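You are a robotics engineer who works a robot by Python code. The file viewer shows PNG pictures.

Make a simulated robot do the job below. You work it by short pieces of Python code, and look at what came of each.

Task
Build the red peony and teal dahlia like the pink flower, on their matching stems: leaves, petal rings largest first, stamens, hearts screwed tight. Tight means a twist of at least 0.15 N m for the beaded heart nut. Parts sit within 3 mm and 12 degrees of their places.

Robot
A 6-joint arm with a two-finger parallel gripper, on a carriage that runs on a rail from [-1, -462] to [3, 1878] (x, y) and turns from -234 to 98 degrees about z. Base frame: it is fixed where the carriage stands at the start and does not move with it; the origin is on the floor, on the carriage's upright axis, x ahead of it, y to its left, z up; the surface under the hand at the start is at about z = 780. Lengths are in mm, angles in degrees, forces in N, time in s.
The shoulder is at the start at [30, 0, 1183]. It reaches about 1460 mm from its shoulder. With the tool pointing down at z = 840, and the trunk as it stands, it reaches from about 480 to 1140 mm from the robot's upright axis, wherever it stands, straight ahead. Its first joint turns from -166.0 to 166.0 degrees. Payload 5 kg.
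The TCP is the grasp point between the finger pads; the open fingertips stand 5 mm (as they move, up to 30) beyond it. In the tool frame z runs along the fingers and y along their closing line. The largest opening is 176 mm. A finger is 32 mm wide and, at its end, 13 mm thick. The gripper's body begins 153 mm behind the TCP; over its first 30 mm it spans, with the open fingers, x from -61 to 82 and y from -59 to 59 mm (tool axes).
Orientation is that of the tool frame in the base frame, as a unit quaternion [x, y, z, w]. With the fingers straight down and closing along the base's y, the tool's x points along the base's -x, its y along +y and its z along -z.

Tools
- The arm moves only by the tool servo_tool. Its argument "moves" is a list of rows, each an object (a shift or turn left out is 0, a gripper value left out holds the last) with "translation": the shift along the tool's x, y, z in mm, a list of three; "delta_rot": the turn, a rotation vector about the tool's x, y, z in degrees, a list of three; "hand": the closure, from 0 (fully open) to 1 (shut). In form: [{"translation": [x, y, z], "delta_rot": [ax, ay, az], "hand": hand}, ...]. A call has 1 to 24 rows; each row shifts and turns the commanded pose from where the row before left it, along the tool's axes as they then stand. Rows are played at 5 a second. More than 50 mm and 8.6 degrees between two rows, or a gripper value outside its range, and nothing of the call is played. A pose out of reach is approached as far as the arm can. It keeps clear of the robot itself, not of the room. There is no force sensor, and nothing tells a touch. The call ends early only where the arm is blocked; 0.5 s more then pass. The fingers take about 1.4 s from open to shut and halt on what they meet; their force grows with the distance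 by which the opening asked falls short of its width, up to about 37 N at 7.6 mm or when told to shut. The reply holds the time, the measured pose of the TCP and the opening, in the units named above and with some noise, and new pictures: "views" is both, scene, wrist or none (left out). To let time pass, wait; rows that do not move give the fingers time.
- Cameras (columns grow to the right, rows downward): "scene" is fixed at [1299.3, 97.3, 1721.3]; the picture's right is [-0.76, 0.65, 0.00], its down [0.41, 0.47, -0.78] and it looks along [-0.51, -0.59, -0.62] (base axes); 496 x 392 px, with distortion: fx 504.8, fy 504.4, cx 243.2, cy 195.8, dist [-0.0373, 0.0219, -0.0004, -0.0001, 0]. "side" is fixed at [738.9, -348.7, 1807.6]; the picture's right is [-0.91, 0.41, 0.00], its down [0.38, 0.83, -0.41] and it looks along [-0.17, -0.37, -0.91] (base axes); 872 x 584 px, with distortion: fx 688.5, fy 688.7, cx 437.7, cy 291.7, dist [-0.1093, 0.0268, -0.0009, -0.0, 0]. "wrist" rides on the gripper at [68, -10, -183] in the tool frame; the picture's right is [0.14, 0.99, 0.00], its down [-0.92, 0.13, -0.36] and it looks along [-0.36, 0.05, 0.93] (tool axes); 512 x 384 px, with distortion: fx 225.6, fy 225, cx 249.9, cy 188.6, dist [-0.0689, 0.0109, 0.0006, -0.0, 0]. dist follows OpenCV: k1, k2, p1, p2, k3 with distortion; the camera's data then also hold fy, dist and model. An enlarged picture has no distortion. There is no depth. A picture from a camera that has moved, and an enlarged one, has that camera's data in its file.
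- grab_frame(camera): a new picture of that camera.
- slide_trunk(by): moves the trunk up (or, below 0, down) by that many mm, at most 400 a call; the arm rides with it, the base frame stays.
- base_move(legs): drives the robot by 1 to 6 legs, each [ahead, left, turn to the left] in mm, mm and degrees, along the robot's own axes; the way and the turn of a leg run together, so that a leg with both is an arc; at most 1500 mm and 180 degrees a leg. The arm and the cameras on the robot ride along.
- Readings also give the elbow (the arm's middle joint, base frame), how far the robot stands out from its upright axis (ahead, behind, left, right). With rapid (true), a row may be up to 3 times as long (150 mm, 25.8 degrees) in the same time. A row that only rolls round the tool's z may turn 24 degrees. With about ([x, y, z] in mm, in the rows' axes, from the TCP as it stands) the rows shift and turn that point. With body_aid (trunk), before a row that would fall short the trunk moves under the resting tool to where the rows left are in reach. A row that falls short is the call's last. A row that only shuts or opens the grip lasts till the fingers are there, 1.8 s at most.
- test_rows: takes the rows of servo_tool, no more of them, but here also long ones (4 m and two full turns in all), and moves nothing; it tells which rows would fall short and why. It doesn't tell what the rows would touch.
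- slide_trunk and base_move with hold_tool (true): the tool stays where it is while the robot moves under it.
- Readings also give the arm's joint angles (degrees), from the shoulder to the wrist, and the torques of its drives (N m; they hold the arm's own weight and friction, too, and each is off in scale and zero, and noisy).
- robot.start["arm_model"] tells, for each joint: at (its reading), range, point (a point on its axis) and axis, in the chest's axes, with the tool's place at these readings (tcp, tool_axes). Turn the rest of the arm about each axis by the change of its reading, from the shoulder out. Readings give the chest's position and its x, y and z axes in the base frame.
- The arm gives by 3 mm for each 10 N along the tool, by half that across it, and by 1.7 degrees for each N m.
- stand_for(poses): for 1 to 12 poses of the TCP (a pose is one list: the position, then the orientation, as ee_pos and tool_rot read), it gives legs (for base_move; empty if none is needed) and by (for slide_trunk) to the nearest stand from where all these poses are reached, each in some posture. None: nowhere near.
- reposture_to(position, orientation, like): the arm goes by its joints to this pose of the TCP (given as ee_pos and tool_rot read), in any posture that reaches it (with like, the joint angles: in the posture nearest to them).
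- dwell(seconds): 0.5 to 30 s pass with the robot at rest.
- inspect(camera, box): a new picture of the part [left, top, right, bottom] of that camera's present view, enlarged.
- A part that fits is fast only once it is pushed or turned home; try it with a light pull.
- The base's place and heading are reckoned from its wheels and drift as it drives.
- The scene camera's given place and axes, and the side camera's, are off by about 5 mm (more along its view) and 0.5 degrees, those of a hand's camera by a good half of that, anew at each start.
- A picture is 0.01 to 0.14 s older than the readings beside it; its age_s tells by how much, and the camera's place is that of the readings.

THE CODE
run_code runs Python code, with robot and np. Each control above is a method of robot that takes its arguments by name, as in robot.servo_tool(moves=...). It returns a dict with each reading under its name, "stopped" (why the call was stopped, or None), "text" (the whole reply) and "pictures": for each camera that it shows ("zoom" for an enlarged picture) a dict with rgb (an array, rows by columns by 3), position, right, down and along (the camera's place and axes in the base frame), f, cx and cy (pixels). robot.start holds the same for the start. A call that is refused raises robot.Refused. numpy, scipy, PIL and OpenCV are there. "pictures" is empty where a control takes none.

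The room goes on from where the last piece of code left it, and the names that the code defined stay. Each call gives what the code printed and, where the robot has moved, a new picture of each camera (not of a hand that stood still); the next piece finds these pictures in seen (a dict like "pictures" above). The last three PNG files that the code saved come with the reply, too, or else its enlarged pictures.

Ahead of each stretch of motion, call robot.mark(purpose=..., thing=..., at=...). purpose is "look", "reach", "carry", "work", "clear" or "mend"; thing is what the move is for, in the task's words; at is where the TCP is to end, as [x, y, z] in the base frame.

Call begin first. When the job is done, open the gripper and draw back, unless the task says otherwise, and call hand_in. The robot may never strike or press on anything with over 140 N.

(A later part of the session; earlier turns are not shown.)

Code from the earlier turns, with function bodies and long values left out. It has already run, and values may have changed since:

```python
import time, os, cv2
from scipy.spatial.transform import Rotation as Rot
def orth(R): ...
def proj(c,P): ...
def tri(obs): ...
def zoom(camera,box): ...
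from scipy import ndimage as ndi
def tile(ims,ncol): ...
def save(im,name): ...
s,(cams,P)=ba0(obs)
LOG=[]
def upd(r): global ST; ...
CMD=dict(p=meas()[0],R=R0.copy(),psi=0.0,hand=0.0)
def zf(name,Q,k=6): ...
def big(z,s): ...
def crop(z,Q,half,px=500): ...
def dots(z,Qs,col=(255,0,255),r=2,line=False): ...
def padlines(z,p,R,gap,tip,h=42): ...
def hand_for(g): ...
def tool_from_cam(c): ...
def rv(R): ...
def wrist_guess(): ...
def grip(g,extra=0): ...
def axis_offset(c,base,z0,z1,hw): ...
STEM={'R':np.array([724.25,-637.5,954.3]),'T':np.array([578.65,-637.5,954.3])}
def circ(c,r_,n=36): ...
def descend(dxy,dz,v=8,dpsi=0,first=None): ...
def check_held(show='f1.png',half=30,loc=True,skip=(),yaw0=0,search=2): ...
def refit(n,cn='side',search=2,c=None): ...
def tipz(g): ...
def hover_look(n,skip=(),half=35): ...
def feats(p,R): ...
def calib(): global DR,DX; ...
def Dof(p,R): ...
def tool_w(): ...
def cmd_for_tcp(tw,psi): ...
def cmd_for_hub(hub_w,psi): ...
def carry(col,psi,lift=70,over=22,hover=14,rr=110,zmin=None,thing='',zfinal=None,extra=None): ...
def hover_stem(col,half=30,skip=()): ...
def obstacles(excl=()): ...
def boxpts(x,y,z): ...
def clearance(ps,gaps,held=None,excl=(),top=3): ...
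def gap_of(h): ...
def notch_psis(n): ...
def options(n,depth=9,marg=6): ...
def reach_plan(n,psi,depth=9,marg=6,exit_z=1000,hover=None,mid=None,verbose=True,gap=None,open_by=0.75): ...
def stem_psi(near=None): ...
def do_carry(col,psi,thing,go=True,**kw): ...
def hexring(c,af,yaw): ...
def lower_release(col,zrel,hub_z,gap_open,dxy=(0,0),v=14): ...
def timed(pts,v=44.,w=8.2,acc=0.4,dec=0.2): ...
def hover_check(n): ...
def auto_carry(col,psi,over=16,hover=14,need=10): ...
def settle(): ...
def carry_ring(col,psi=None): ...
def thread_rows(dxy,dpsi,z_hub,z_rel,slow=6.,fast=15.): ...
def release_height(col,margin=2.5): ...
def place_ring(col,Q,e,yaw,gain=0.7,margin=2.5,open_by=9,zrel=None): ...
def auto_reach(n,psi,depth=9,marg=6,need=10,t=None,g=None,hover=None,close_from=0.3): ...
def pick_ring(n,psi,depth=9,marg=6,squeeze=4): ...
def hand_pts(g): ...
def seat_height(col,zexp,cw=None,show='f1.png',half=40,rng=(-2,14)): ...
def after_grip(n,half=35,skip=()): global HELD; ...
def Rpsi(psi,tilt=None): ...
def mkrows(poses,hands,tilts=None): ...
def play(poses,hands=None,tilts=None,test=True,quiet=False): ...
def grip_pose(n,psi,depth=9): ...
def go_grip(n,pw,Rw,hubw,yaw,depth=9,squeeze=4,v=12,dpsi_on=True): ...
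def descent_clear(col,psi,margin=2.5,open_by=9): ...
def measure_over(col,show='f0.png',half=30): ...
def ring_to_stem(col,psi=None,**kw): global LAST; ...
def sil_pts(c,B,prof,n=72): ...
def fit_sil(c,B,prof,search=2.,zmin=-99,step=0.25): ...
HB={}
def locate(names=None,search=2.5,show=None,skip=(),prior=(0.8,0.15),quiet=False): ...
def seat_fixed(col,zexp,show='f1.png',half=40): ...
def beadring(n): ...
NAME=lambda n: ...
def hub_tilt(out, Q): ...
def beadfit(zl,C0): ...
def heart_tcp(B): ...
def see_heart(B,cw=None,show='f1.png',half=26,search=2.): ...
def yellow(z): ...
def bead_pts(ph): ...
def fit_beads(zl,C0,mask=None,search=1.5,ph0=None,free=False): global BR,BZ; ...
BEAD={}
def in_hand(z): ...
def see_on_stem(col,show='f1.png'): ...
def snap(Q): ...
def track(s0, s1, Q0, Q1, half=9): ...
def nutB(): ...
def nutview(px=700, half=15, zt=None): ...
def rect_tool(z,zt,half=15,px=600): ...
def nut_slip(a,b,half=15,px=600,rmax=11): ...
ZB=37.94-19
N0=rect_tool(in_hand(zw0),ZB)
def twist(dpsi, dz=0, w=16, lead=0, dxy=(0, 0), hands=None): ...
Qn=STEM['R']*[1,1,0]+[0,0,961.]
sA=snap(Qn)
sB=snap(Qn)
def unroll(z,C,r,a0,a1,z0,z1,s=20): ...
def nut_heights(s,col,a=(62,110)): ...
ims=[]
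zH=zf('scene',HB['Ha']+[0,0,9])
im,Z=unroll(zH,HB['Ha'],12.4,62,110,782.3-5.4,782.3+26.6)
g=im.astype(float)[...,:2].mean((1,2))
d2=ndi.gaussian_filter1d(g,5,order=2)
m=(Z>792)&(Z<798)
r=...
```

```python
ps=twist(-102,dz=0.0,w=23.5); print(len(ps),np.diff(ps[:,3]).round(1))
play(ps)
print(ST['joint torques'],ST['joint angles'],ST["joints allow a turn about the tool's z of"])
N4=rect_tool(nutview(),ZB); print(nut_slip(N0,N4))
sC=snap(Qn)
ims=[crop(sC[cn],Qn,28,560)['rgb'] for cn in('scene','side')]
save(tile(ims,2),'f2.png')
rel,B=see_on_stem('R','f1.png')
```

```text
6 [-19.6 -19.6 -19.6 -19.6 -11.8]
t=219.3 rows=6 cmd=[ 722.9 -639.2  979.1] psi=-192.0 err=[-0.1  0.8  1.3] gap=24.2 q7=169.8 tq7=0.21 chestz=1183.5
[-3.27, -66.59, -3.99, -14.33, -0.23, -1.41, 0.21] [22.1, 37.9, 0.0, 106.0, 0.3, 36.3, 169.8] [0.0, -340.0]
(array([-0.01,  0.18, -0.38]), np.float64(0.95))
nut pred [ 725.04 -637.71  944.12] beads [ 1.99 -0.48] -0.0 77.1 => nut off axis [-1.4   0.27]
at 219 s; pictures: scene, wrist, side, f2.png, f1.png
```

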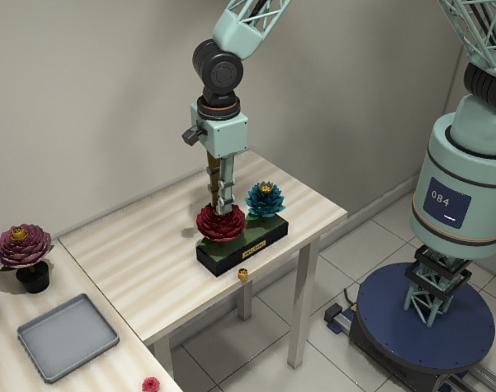

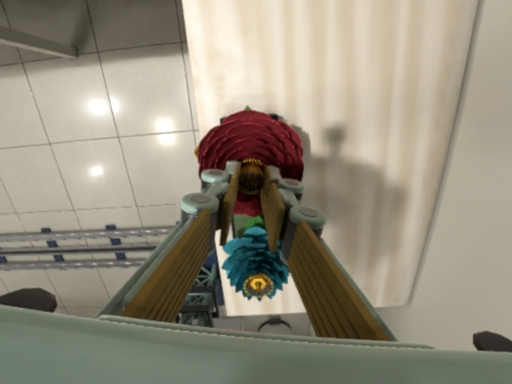

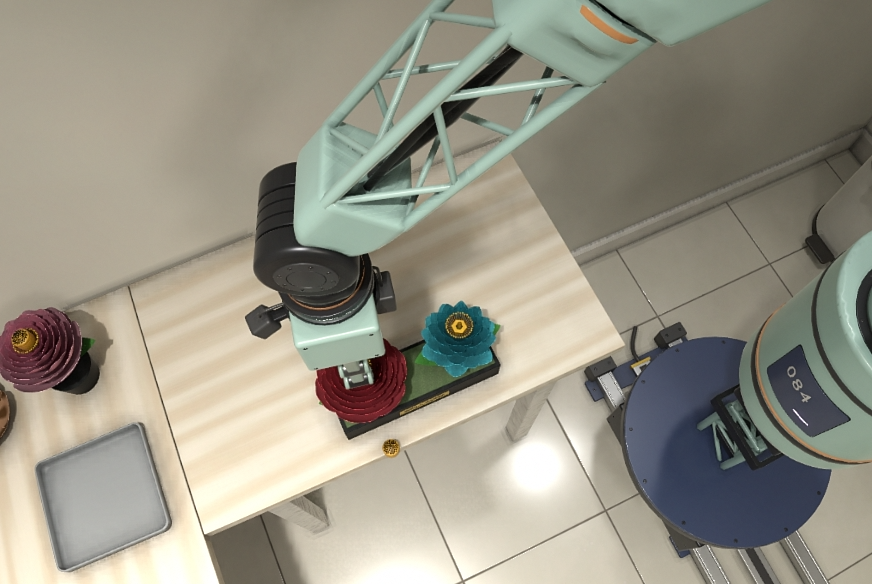

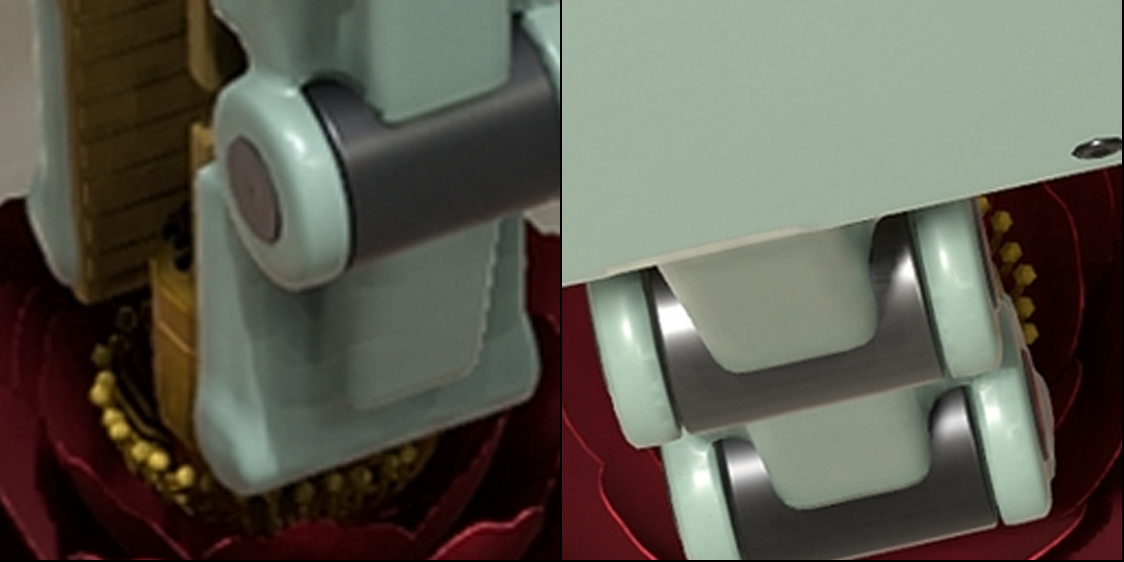

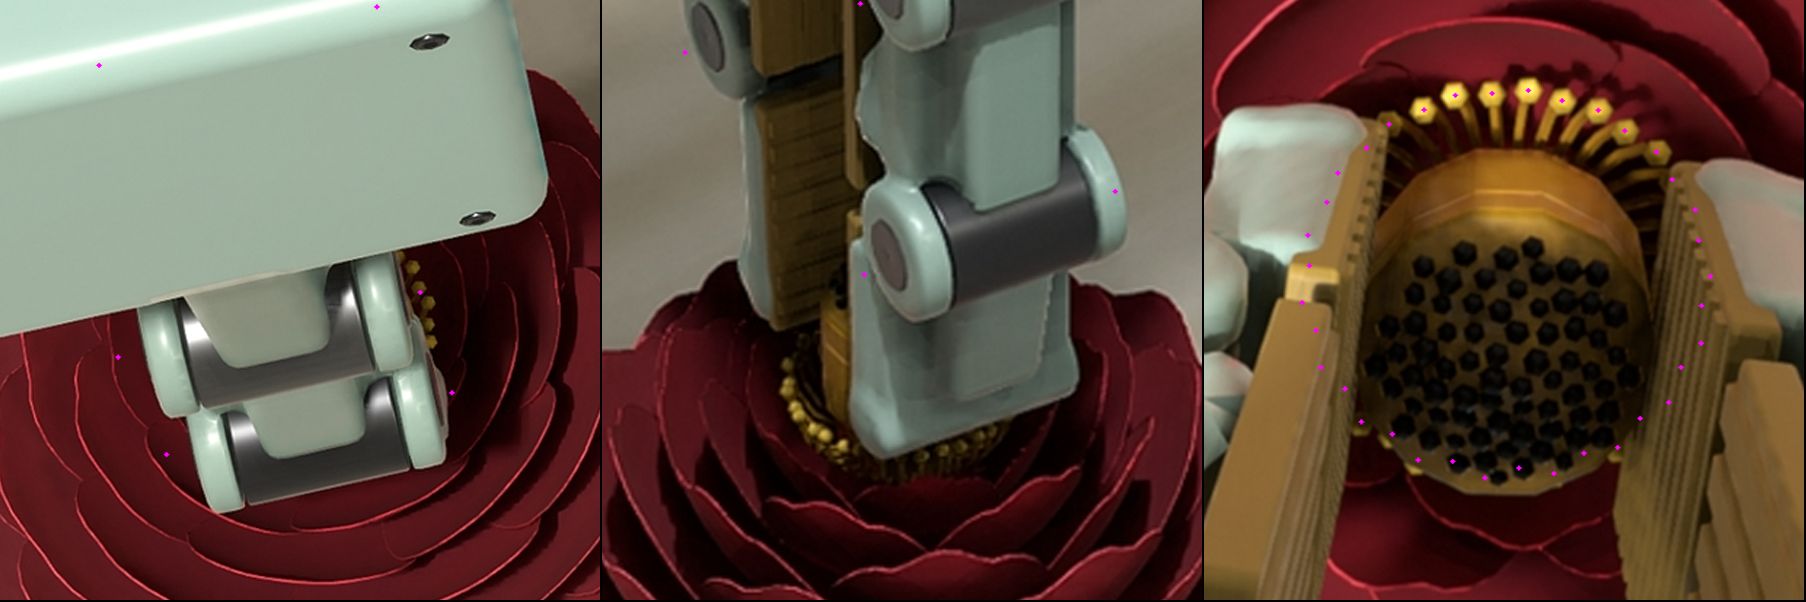

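```python
def regrip(psi_to,dz=0,gopen=33,g=20):
    st=np.r_[CMD['p'],CMD['psi']]
    ps=twist(psi_to-CMD['psi'],dz=0,lead=-dz,w=23.9)
    P=np.vstack([st,ps,ps[-1]]); H=[hand_for(gopen)]*(1+len(ps))+[hand_for(g)]
    return play(P,H)
robot.mark(purpose='work',thing='heart nut on the red peony',at=[722.9,-639.2,979.3])
regrip(147,dz=1.4)
print(ST['joint torques'],ST['joint angles'],ST['ee_pos'])
N5=rect_tool(nutview(),ZB); print(nut_slip(N0,N5))
rel,B=see_on_stem('R','f1.png')
```

```text
t=225.2 rows=17 cmd=[ 722.9 -639.2  980.5] psi=147.0 err=[ 0.8  0.6 -0.1] gap=24.7 q7=-169.2 tq7=0.39 chestz=1183.5
[-3.6, -67.91, -3.91, -13.69, 0.34, -0.57, 0.39] [22.0, 37.9, 0.0, 106.0, 0.1, 36.2, -169.2] [723.7, -638.6, 980.4]
(array([ -0.02,   1.22, -21.02]), np.float64(0.89))
nut pred [ 725.09 -637.77  945.52] beads [ 0.73 -0.41] -0.1 57.5 => nut off axis [-0.09  0.14]
at 225 s; pictures: scene, wrist, side, f1.png
```

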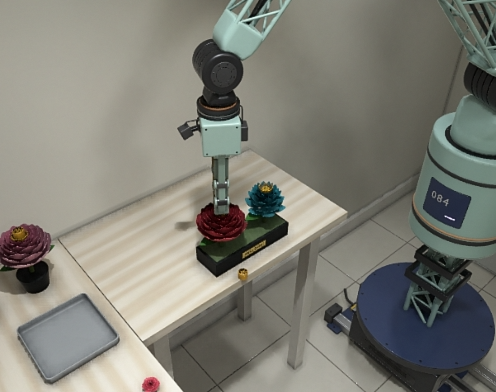

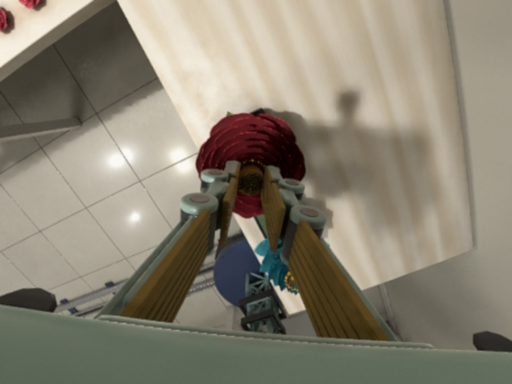

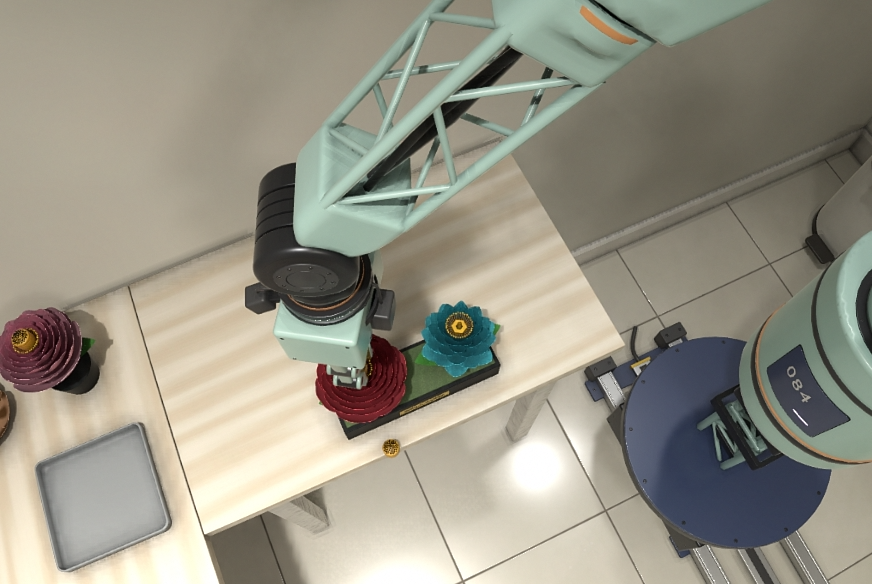

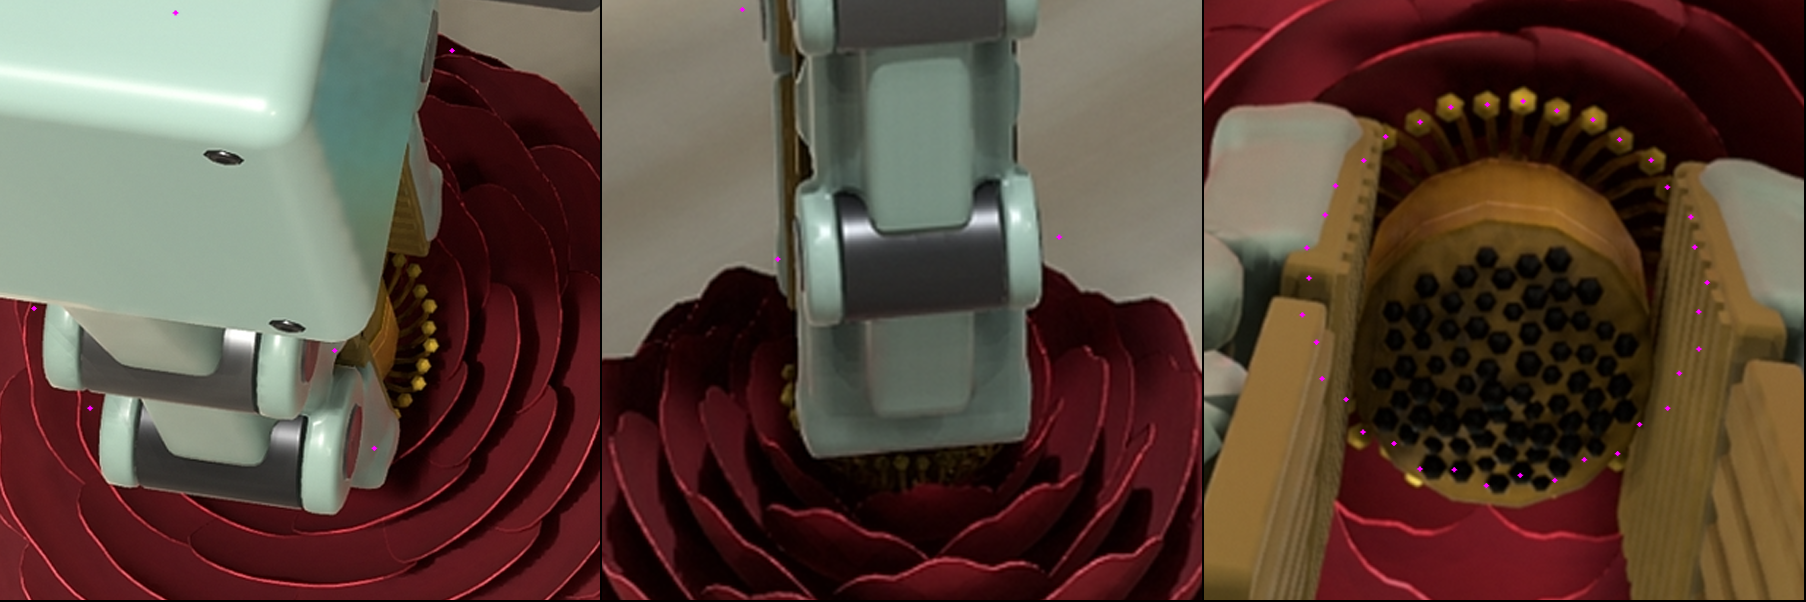

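```python
def stroke(psi_to,dz,ex=0.,w=23.5,lead=0):
    ps=twist(psi_to-CMD['psi'],dz=dz,w=w,lead=lead); e=np.array([ex,0,0.]); e0=Rpsi(CMD['psi'])@e
    for q in ps: q[:2]+=(e0-Rpsi(q[3])@e)[:2]
    return ps
ps=stroke(-191.5,dz=1.1,ex=-0.8,lead=0.2); print(len(ps))
play(ps)
print(ST['joint torques'],ST['joint angles'],ST['ee_pos'])
N6=rect_tool(nutview(),ZB); print(nut_slip(N5,N6))
sD=snap(Qn)
ims=[crop(s['scene'],Qn,28,560)['rgb'] for s in(sC,sD)]
save(tile(ims,2),'f2.png')
rel,B=see_on_stem('R','f1.png')
```

```text
16
t=229.4 rows=16 cmd=[ 723.  -638.9  979.2] psi=-191.5 err=[-0.1  0.1  1.2] gap=24.7 q7=170.0 tq7=0.41 chestz=1183.5
[-4.34, -66.03, -4.24, -11.17, 0.35, -0.28, 0.41] [22.0, 38.0, 0.0, 105.9, 0.0, 36.4, 170.0] [722.9, -638.8, 980.4]
(array([0.01, 0.02, 0.18]), np.float64(0.96))
nut pred [ 725.15 -637.43  944.22] beads [0.86 0.03] 0.4 72.1 => nut off axis [-0.16  0.04]
at 229 s; pictures: scene, wrist, side, f2.png, f1.png
```

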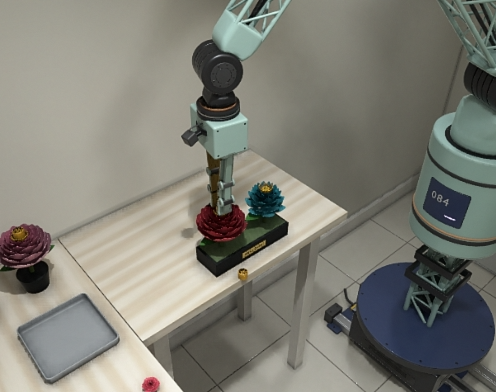

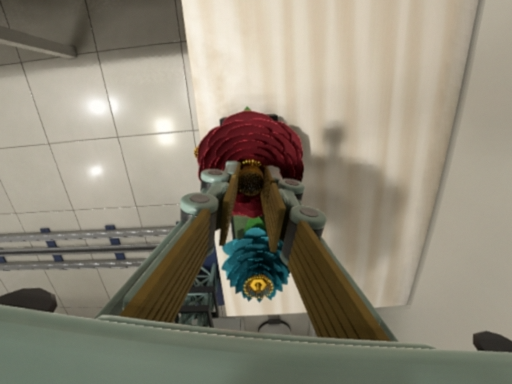

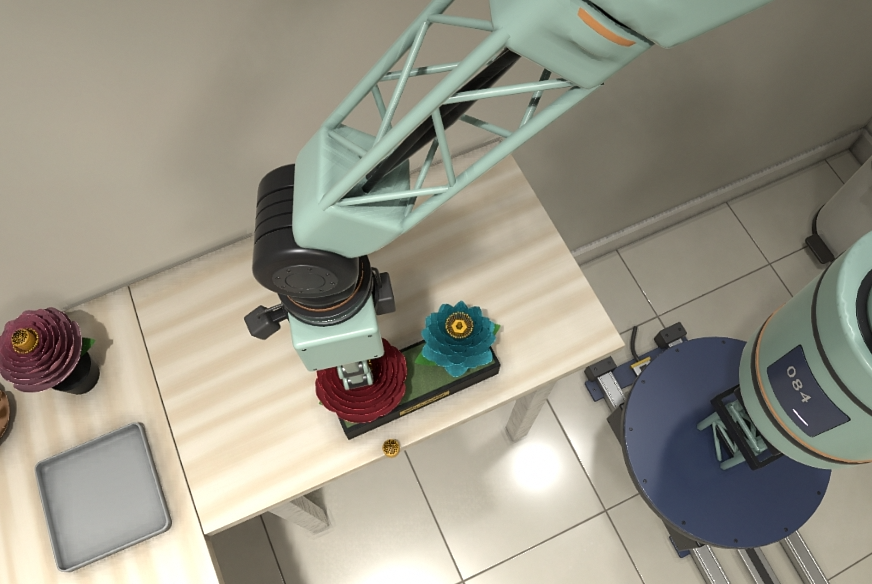

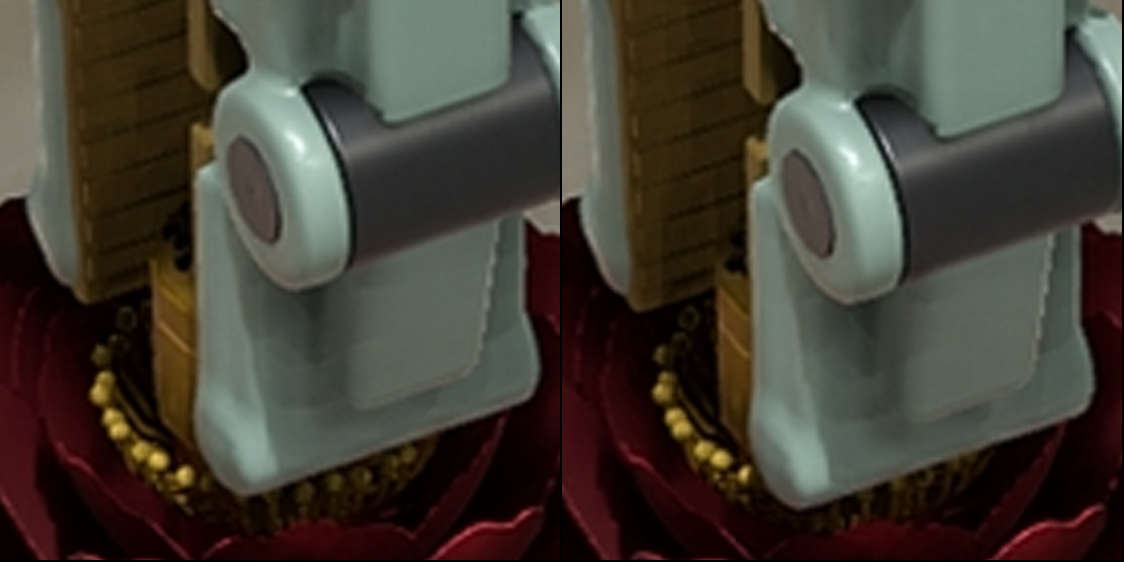

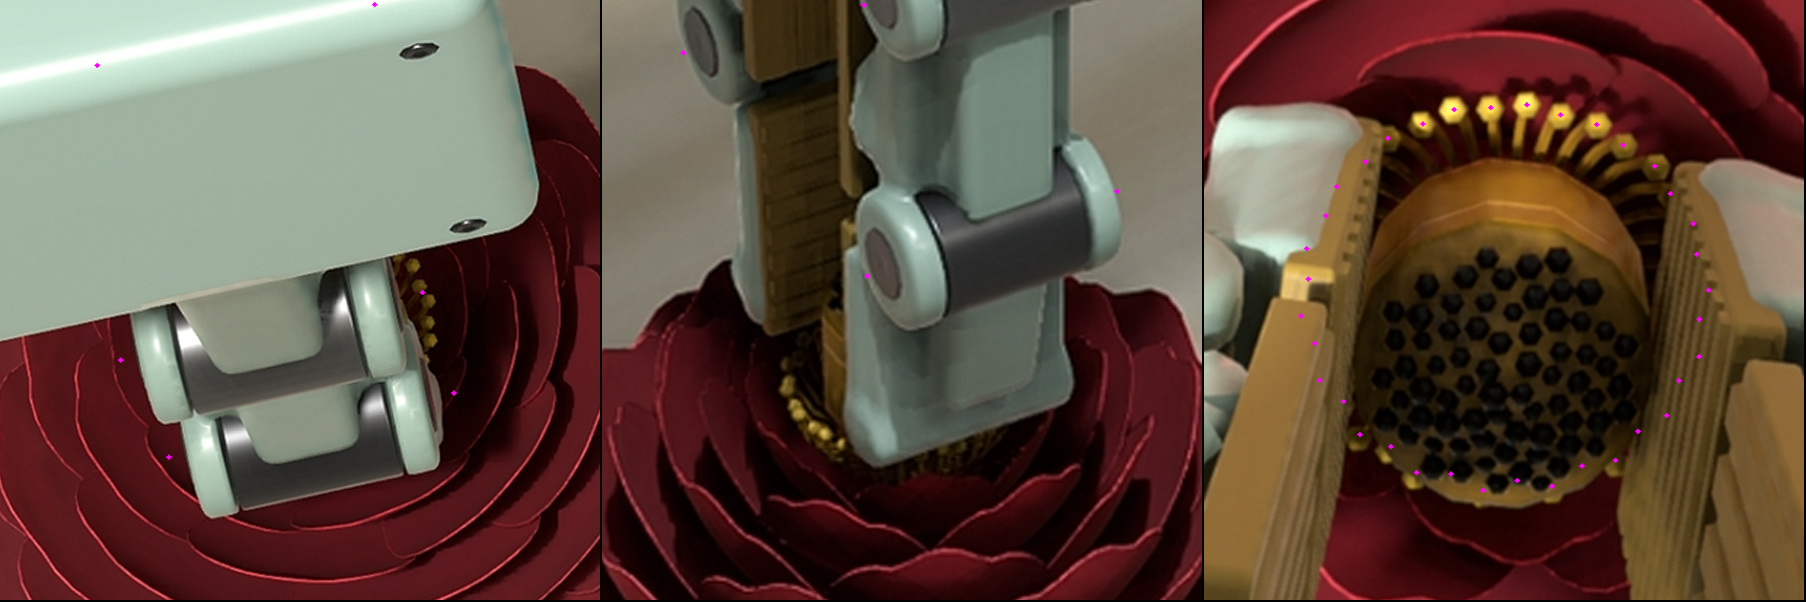

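```python
Qe=STEM['R']*[1,1,0]+[12,-3,956.]
ims=[]
for s in(sC,sD):
    c=crop(s['scene'],Qe,13,780); ims.append(np.clip(c['rgb'].astype(float)*1.9,0,255).astype(np.uint8))
im=tile(ims,2); im=np.ascontiguousarray(im)
for y in range(0,780,60): im[y,::6]=(255,255,255)
save(im,'f1.png')
```

```text
at 229 s; pictures: f1.png
```

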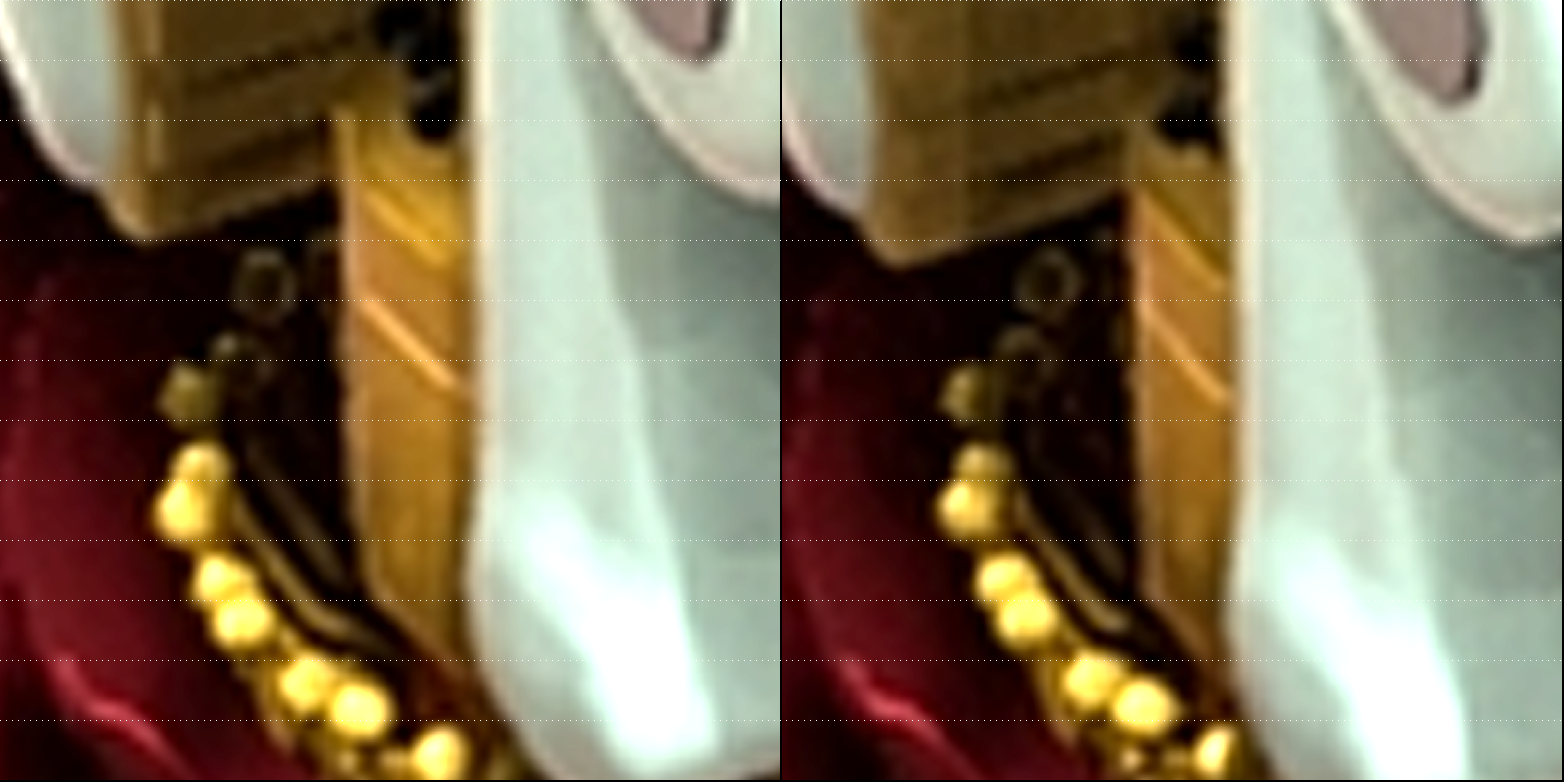

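```python
st=np.r_[CMD['p'],CMD['psi']]
ps=twist(-90-CMD['psi'],lead=-1.2,w=23.9,dxy=(-0.7,0.1))
play(np.vstack([st,ps]),[hand_for(33)]*(1+len(ps)))
sE=snap(Qn)
ims=[]
for s in(sA,sB,sE):
    g,b,im=nut_heights(s,'R'); print(g,b); ims.append(im)
save(np.hstack([i[:640,:200] for i in ims]),'f1.png')
ims=[crop(s['scene'],Qn,24,720)['rgb'] for s in(sB,sE)]
save(tile(ims,2),'f2.png')
```

```text
t=231.8 rows=7 cmd=[ 722.3 -638.8  980.4] psi=-90.0 err=[ 0.1  0.6 -0. ] gap=32.9 q7=67.8 tq7=0.34 chestz=1183.5
961.15 948.5
960.65 947.9
959.4 946.75
at 232 s; pictures: scene, wrist, side, f1.png, f2.png
```

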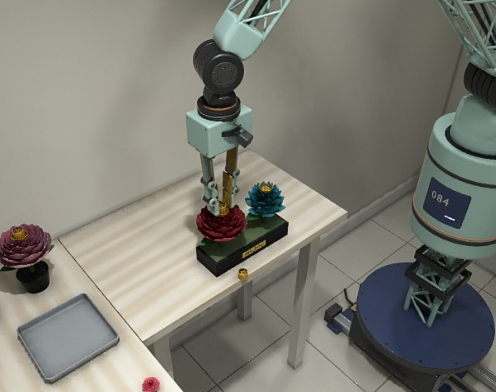

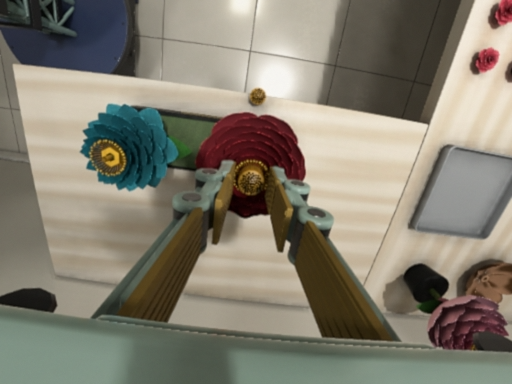

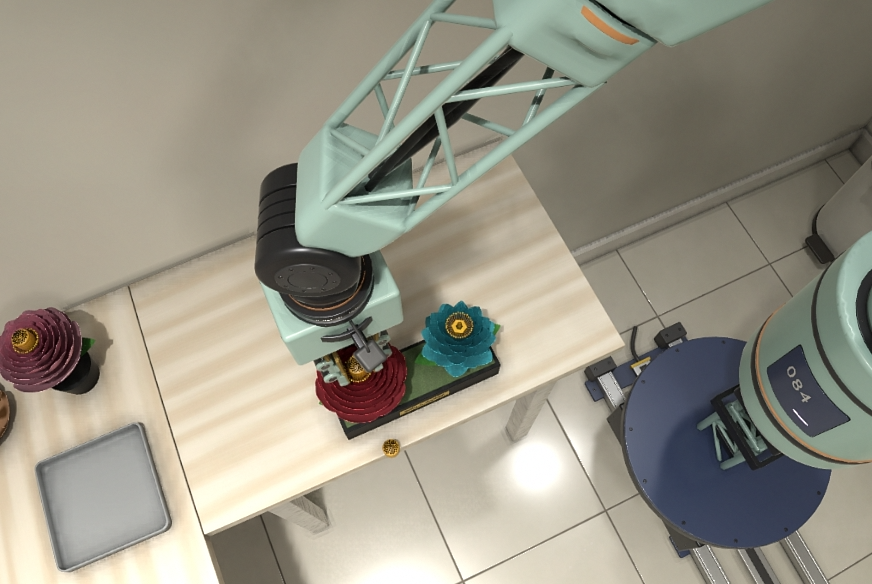

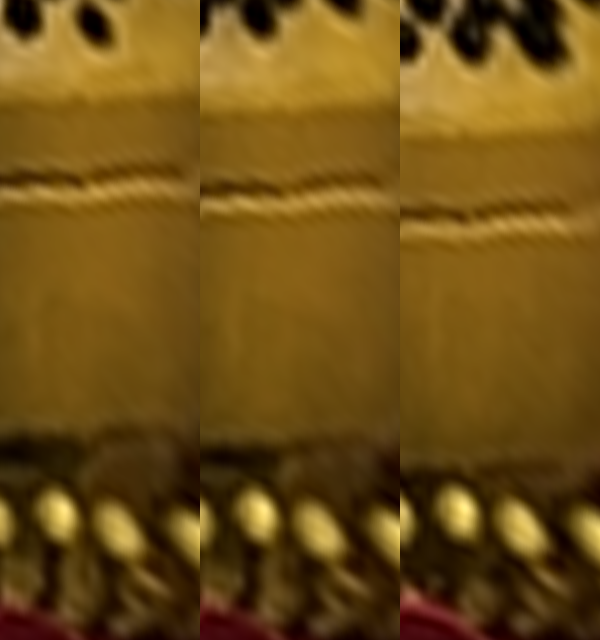

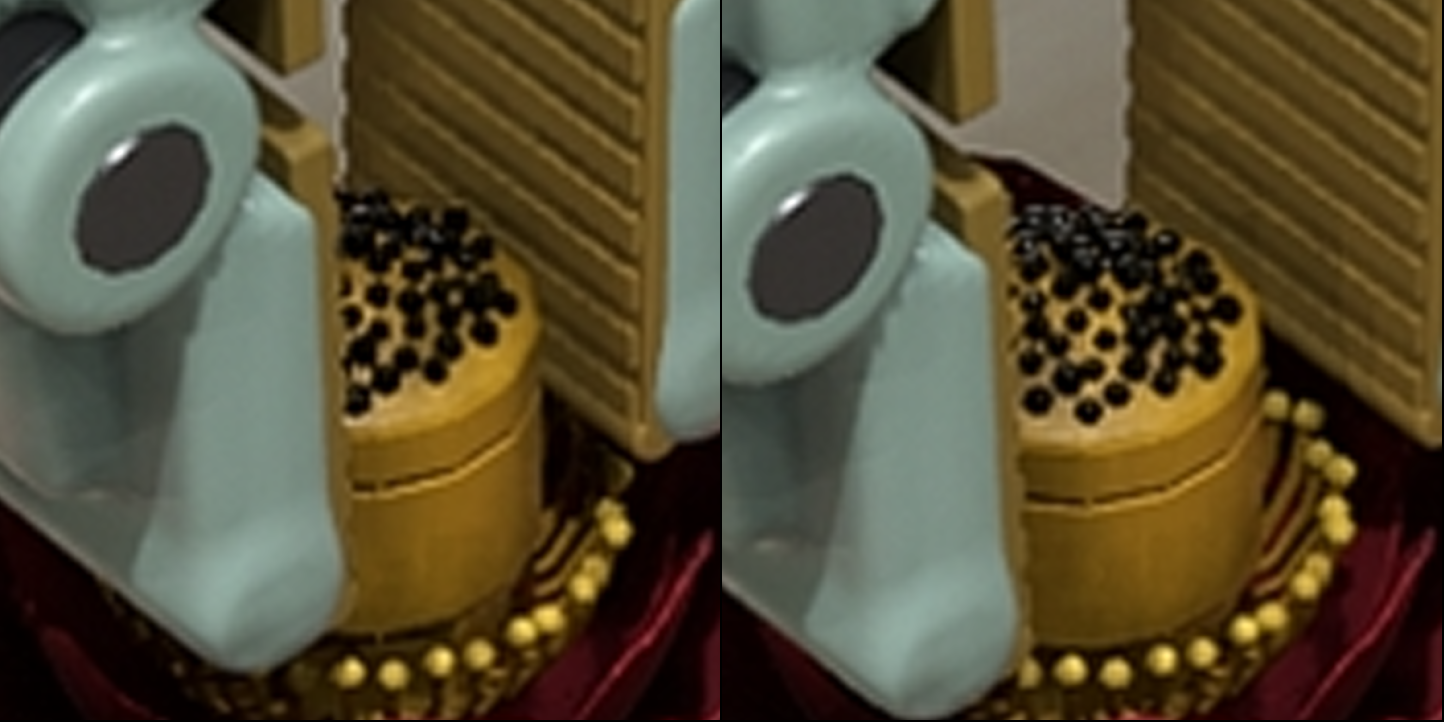

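```python
zT=zf('scene',STEM['T']+[0,0,-8]); c=crop(zT,STEM['T']*[1,1,0]+[0,0,943.4],22,880)
for zz_,col_ in((943.4,(255,0,255)),):
    a=np.radians(np.arange(6)*60); 
    dots(c,STEM['T']*[1,1,0]+np.stack([10.3*np.cos(a),10.3*np.sin(a),np.full(6,zz_)],1),col_,r=3)
    dots(c,[STEM['T']*[1,1,0]+[0,0,zz_],STEM['T']],col_,r=3)
dots(c,BEAD['T'][0]+bead_pts(BEAD['T'][1]),(0,0,255),r=2)
c2=crop(sE['scene'],STEM['R']*[1,1,0]+[0,0,950],22,880)
dots(c2,BEAD['R'][0]+bead_pts(BEAD['R'][1]),(0,0,255),r=2)
dots(c2,circ(STEM['R']*[1,1,0]+[0,0,943.4],12.5,48),(255,0,255),r=2)
dots(c2,circ(STEM['R']*[1,1,0]+[0,0,946.4],12.5,48),(0,255,0),r=2)
save(tile([c['rgb'],c2['rgb']],2),'f1.png')
print(BEAD)
# model flower
zs=zoom('scene',[0,215,0+60,215+48]); zd=zoom('side',[0,305,0+100,305+67])
save(tile([cv2.resize(zs['rgb'],(900,720),interpolation=cv2.INTER_CUBIC),cv2.resize(zd['rgb'],(1075,720),interpolation=cv2.INTER_CUBIC)[:,:900]],2),'f2.png')
```

```text
{'R': (array([ 724.65776374, -637.47591118,  943.98944439]), np.float64(0.046275661243080725)), 'T': (array([ 578.8876001 , -637.64523168,  943.20208412]), np.float64(-0.15963465881435956))}
at 232 s; pictures: f1.png, f2.png
```

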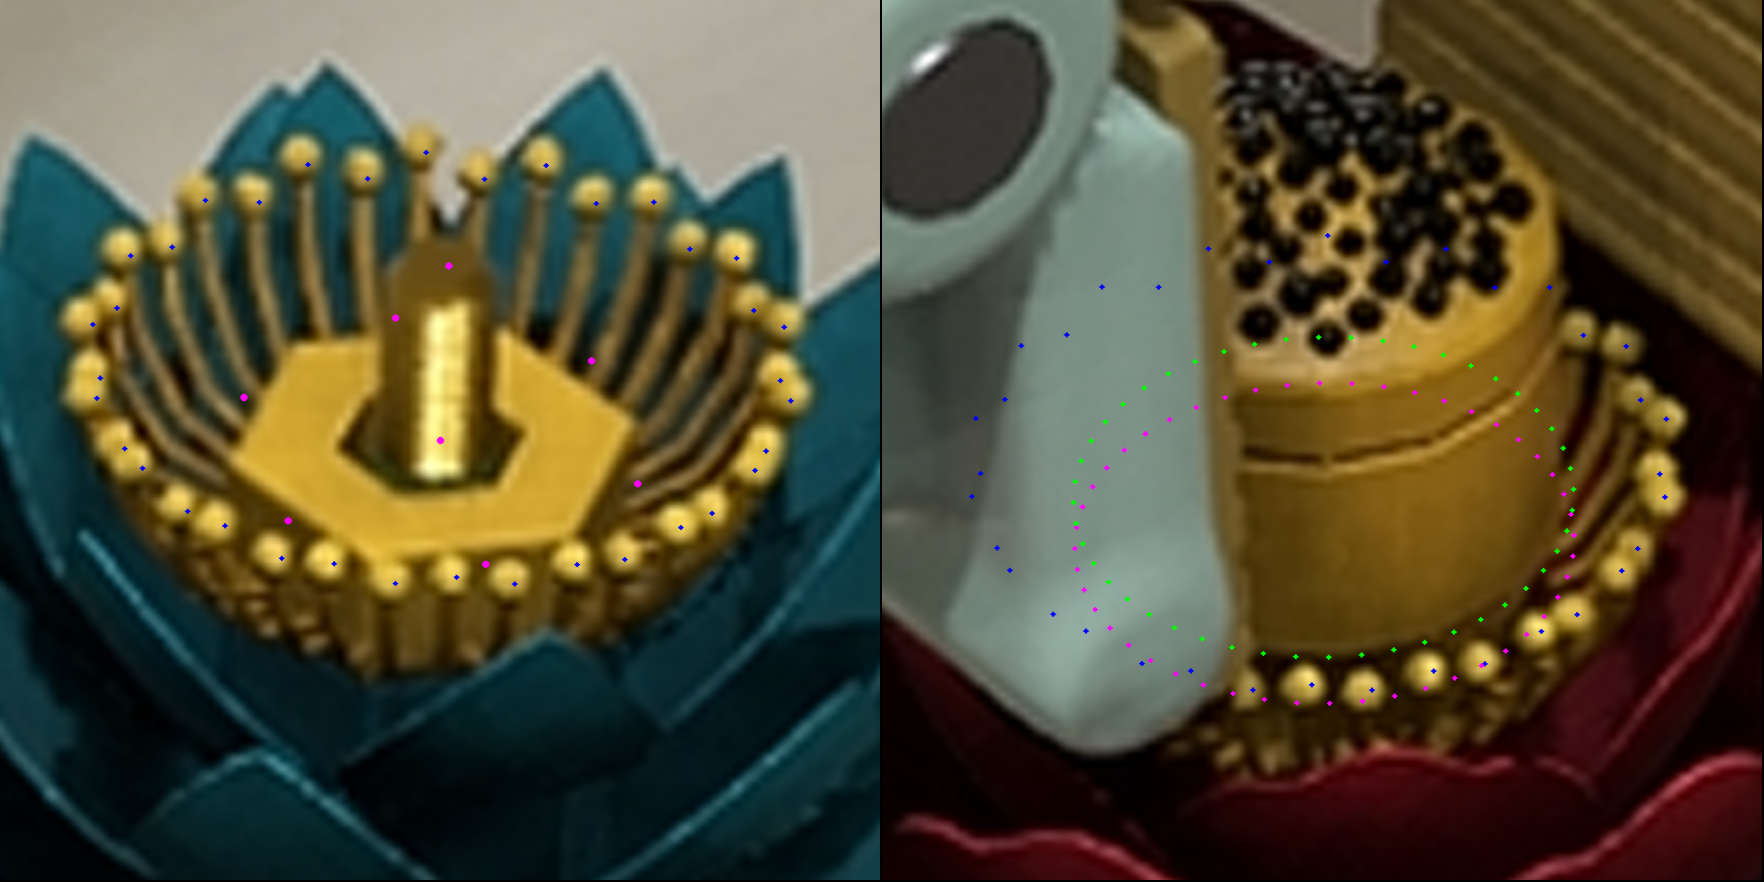

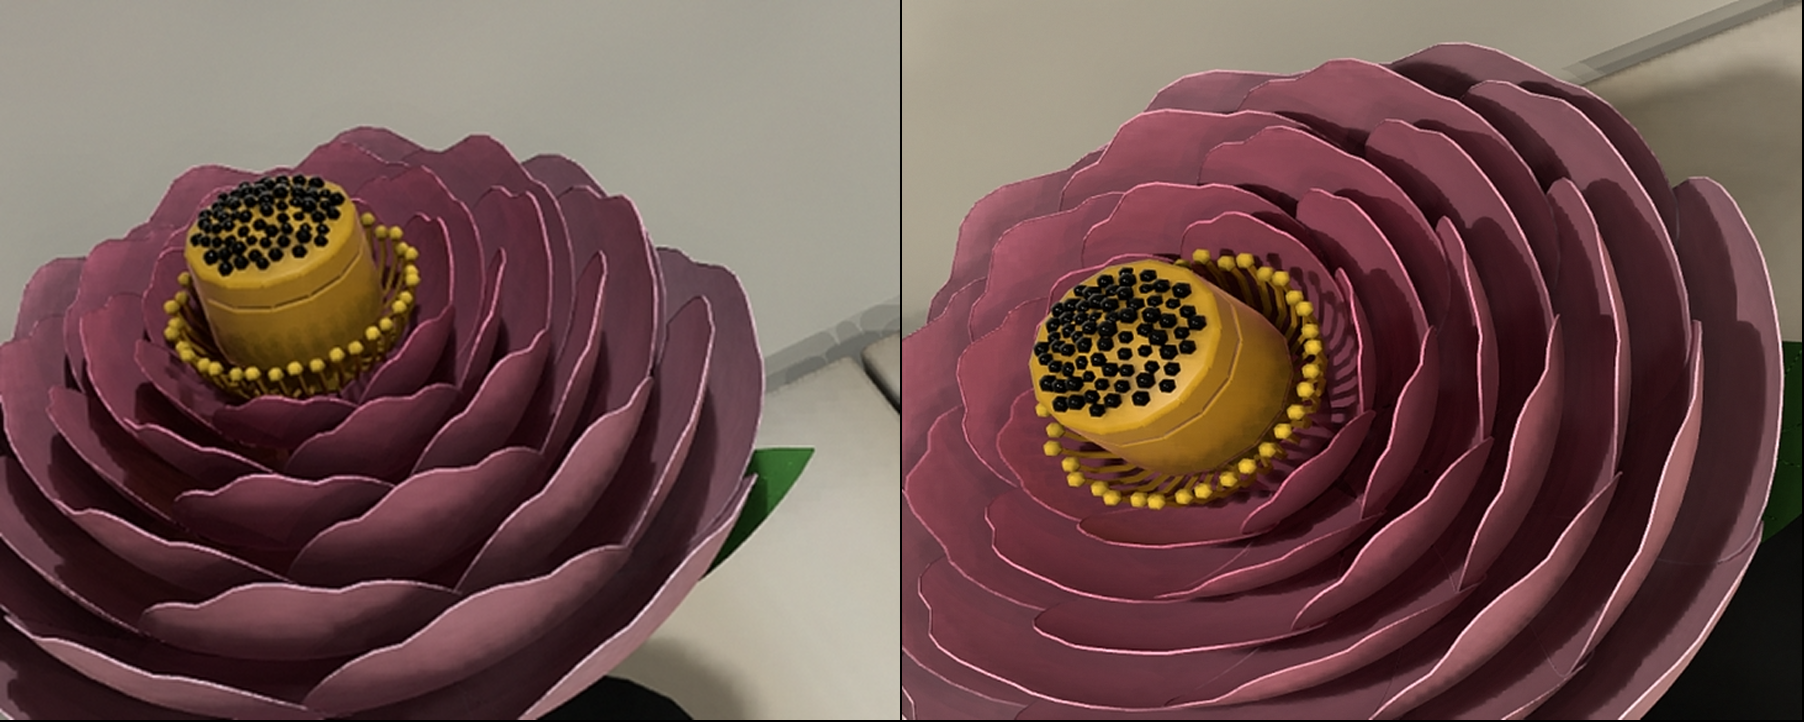

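```python
def fix(z,name): 
    z=dict(z); z['pos']=cams[name]['pos']; z['R']=z['R']@orth(RAWC[name]['R']).T@cams[name]['R'] if False else z['R']; return z
zs2=dict(zs); zd2=dict(zd)
ua=np.array([291*zs['rgb'].shape[1]/900,297*zs['rgb'].shape[0]/720]); ub=np.array([281*zd['rgb'].shape[1]/1075,378*zd['rgb'].shape[0]/720])
for z,n in((zs2,'scene'),(zd2,'side')):
    print(n,np.degrees(Rot.from_matrix(z['R']@cams[n]['R'].T).magnitude())); z['pos']=cams[n]['pos']; z['R']=cams[n]['R']
Qm,res=tri([(zs2,ua),(zd2,ub)]); print(Qm,res)
def groove_z(z,C,r=12.3,span=40):
    az=np.degrees(np.arctan2(*(z['pos']-C)[1::-1]))
    im,Z=unroll(z,C,r,az-span+25*(span<30),az+span+25*(span<30),C[2]-4,C[2]+24)
    g=im.astype(float)[...,:2].mean((1,2)); d2=ndi.gaussian_filter1d(g,5,order=2); m=(Z>C[2]+10)&(Z<C[2]+17.5)
    return Z[m][np.argmax(d2[m])]-C[2],im
out=[]
def fit1(z,C0,mask,ph0=None):
    C,x,sb=fit_beads([z],C0,mask=mask,search=2.1,ph0=ph0); return C,x,sb
zm=zf('scene',Qm+[0,0,6]); d=(zm['pos']-Qm)[:2]; d/=np.linalg.norm(d)
Cm,xm,sb=fit1(zm,Qm-[0,0,4.5],lambda p:(p[:,:2]@d>-8)); print('model',Cm,xm,sb)
gm,im1=groove_z(zm,Cm,span=25); print('model groove over hub top',gm)
zr=sE['scene']; d=(zr['pos']-BEAD['R'][0])[:2]; d/=np.linalg.norm(d); nrm=np.array([-d[1],d[0]])
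Cr,xr,sb=fit1(zr,BEAD['R'][0],lambda p:(p[:,:2]@d>-8)&(p[:,:2]@nrm>-3),BEAD['R'][1]); print('red',Cr,xr,sb)
gr,im2=groove_z(zr,Cr,span=25); print('red groove over hub top',gr)
c=crop(zm,Cm+[0,0,8],24,720); dots(c,Cm+bead_pts(xm[0]),(0,0,255),r=2); dots(c,circ(Cm+[0,0,gm],12.3,48),(255,0,255),r=2)
c2=crop(zr,Cr+[0,0,8],24,720); dots(c2,Cr+bead_pts(xr[0]),(0,0,255),r=2); dots(c2,circ(Cr+[0,0,gr],12.3,48),(255,0,255),r=2)
save(tile([c['rgb'],c2['rgb']],2),'f1.png'); save(np.hstack([im1,im2]),'f2.png')
```

```text
scene 0.7039029299817243
side 0.21776417604502504
[1130.36825838 -862.46019576  947.86038787] [np.float64(0.06512029224509022), np.float64(0.06512029224481215)]
model [1130.21211101 -862.8229429   943.36038787] [0.17901655] 18.88552474975586
model groove over hub top 13.350000000009686
red [ 724.98261958 -637.5640012   943.98944439] [0.39792777] 15.511348724365234
red groove over hub top 15.300000000007913
at 232 s; pictures: f1.png, f2.png
```

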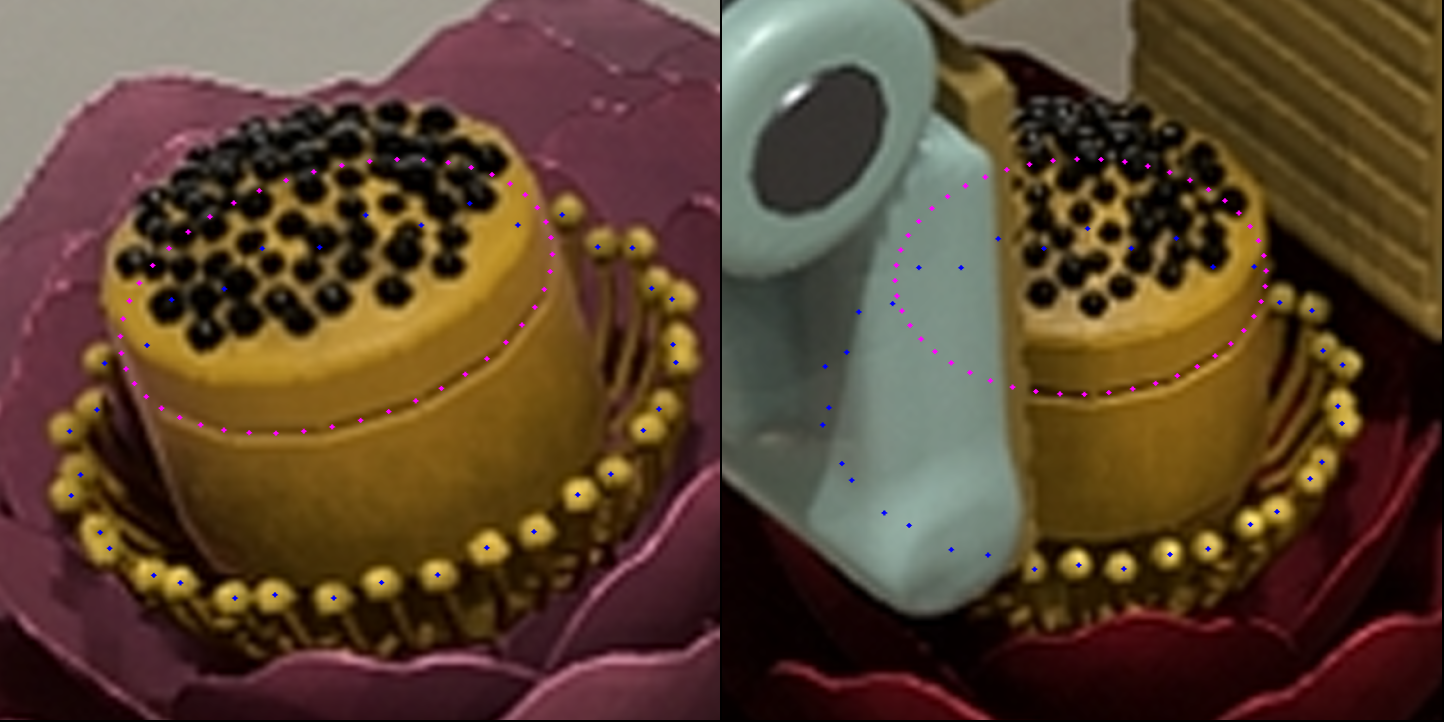

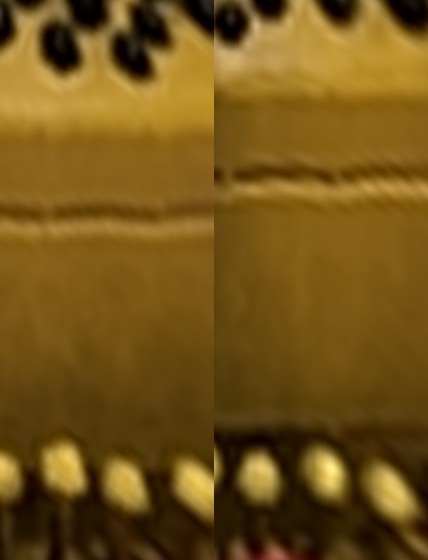

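```python
ps=twist(147-CMD['psi'],w=23.9)
play(np.vstack([ps,ps[-1]]),[None]*len(ps)+[hand_for(22)])
N7=rect_tool(nutview(),ZB); sl=nut_slip(N0,N7); print(sl)
# nut bottom now about 945.7; nut's offset along tool x
def nut_ex(N,zb):
    s,_=nut_slip(N0,N); return 0.03-(s[1]-0.337*(zb-nutB()[2])),s[0]
ex,ey=nut_ex(N7,945.4); print(ex,ey)
assert abs(ex)<1.0
ps=stroke(-191.5,dz=0.95,ex=ex,lead=0.1)
play(ps)
print(ST['joint torques'],ST['joint angles'],ST['ee_pos'])
N8=rect_tool(nutview(),ZB); print(nut_slip(N7,N8))
rel,B=see_on_stem('R','f1.png')
```

```text
t=235.7 rows=12 cmd=[ 722.3 -638.8  980.4] psi=147.0 err=[0.2 0.8 0.1] gap=24.7 q7=-168.5 tq7=0.46 chestz=1183.5
(array([ -0.03,   0.52, -42.17]), np.float64(0.74))
-0.4954015016969131 -0.03
t=240.0 rows=16 cmd=[ 722.4 -638.6  979.4] psi=-191.5 err=[0.4 0.7 0.1] gap=24.7 q7=170.0 tq7=0.0 chestz=1183.5
[-4.9, -66.22, -4.1, -11.32, 0.57, 0.46, 0.0] [21.9, 37.9, 0.0, 106.3, -0.1, 35.7, 170.0] [722.8, -637.9, 979.5]
(array([-0.  ,  0.24, -1.44]), np.float64(0.95))
nut pred [ 724.52 -637.17  944.37] beads [0.32 0.21] 0.3 74.4 => nut off axis [-0.25  0.13]
at 240 s; pictures: scene, wrist, side, f1.png
```

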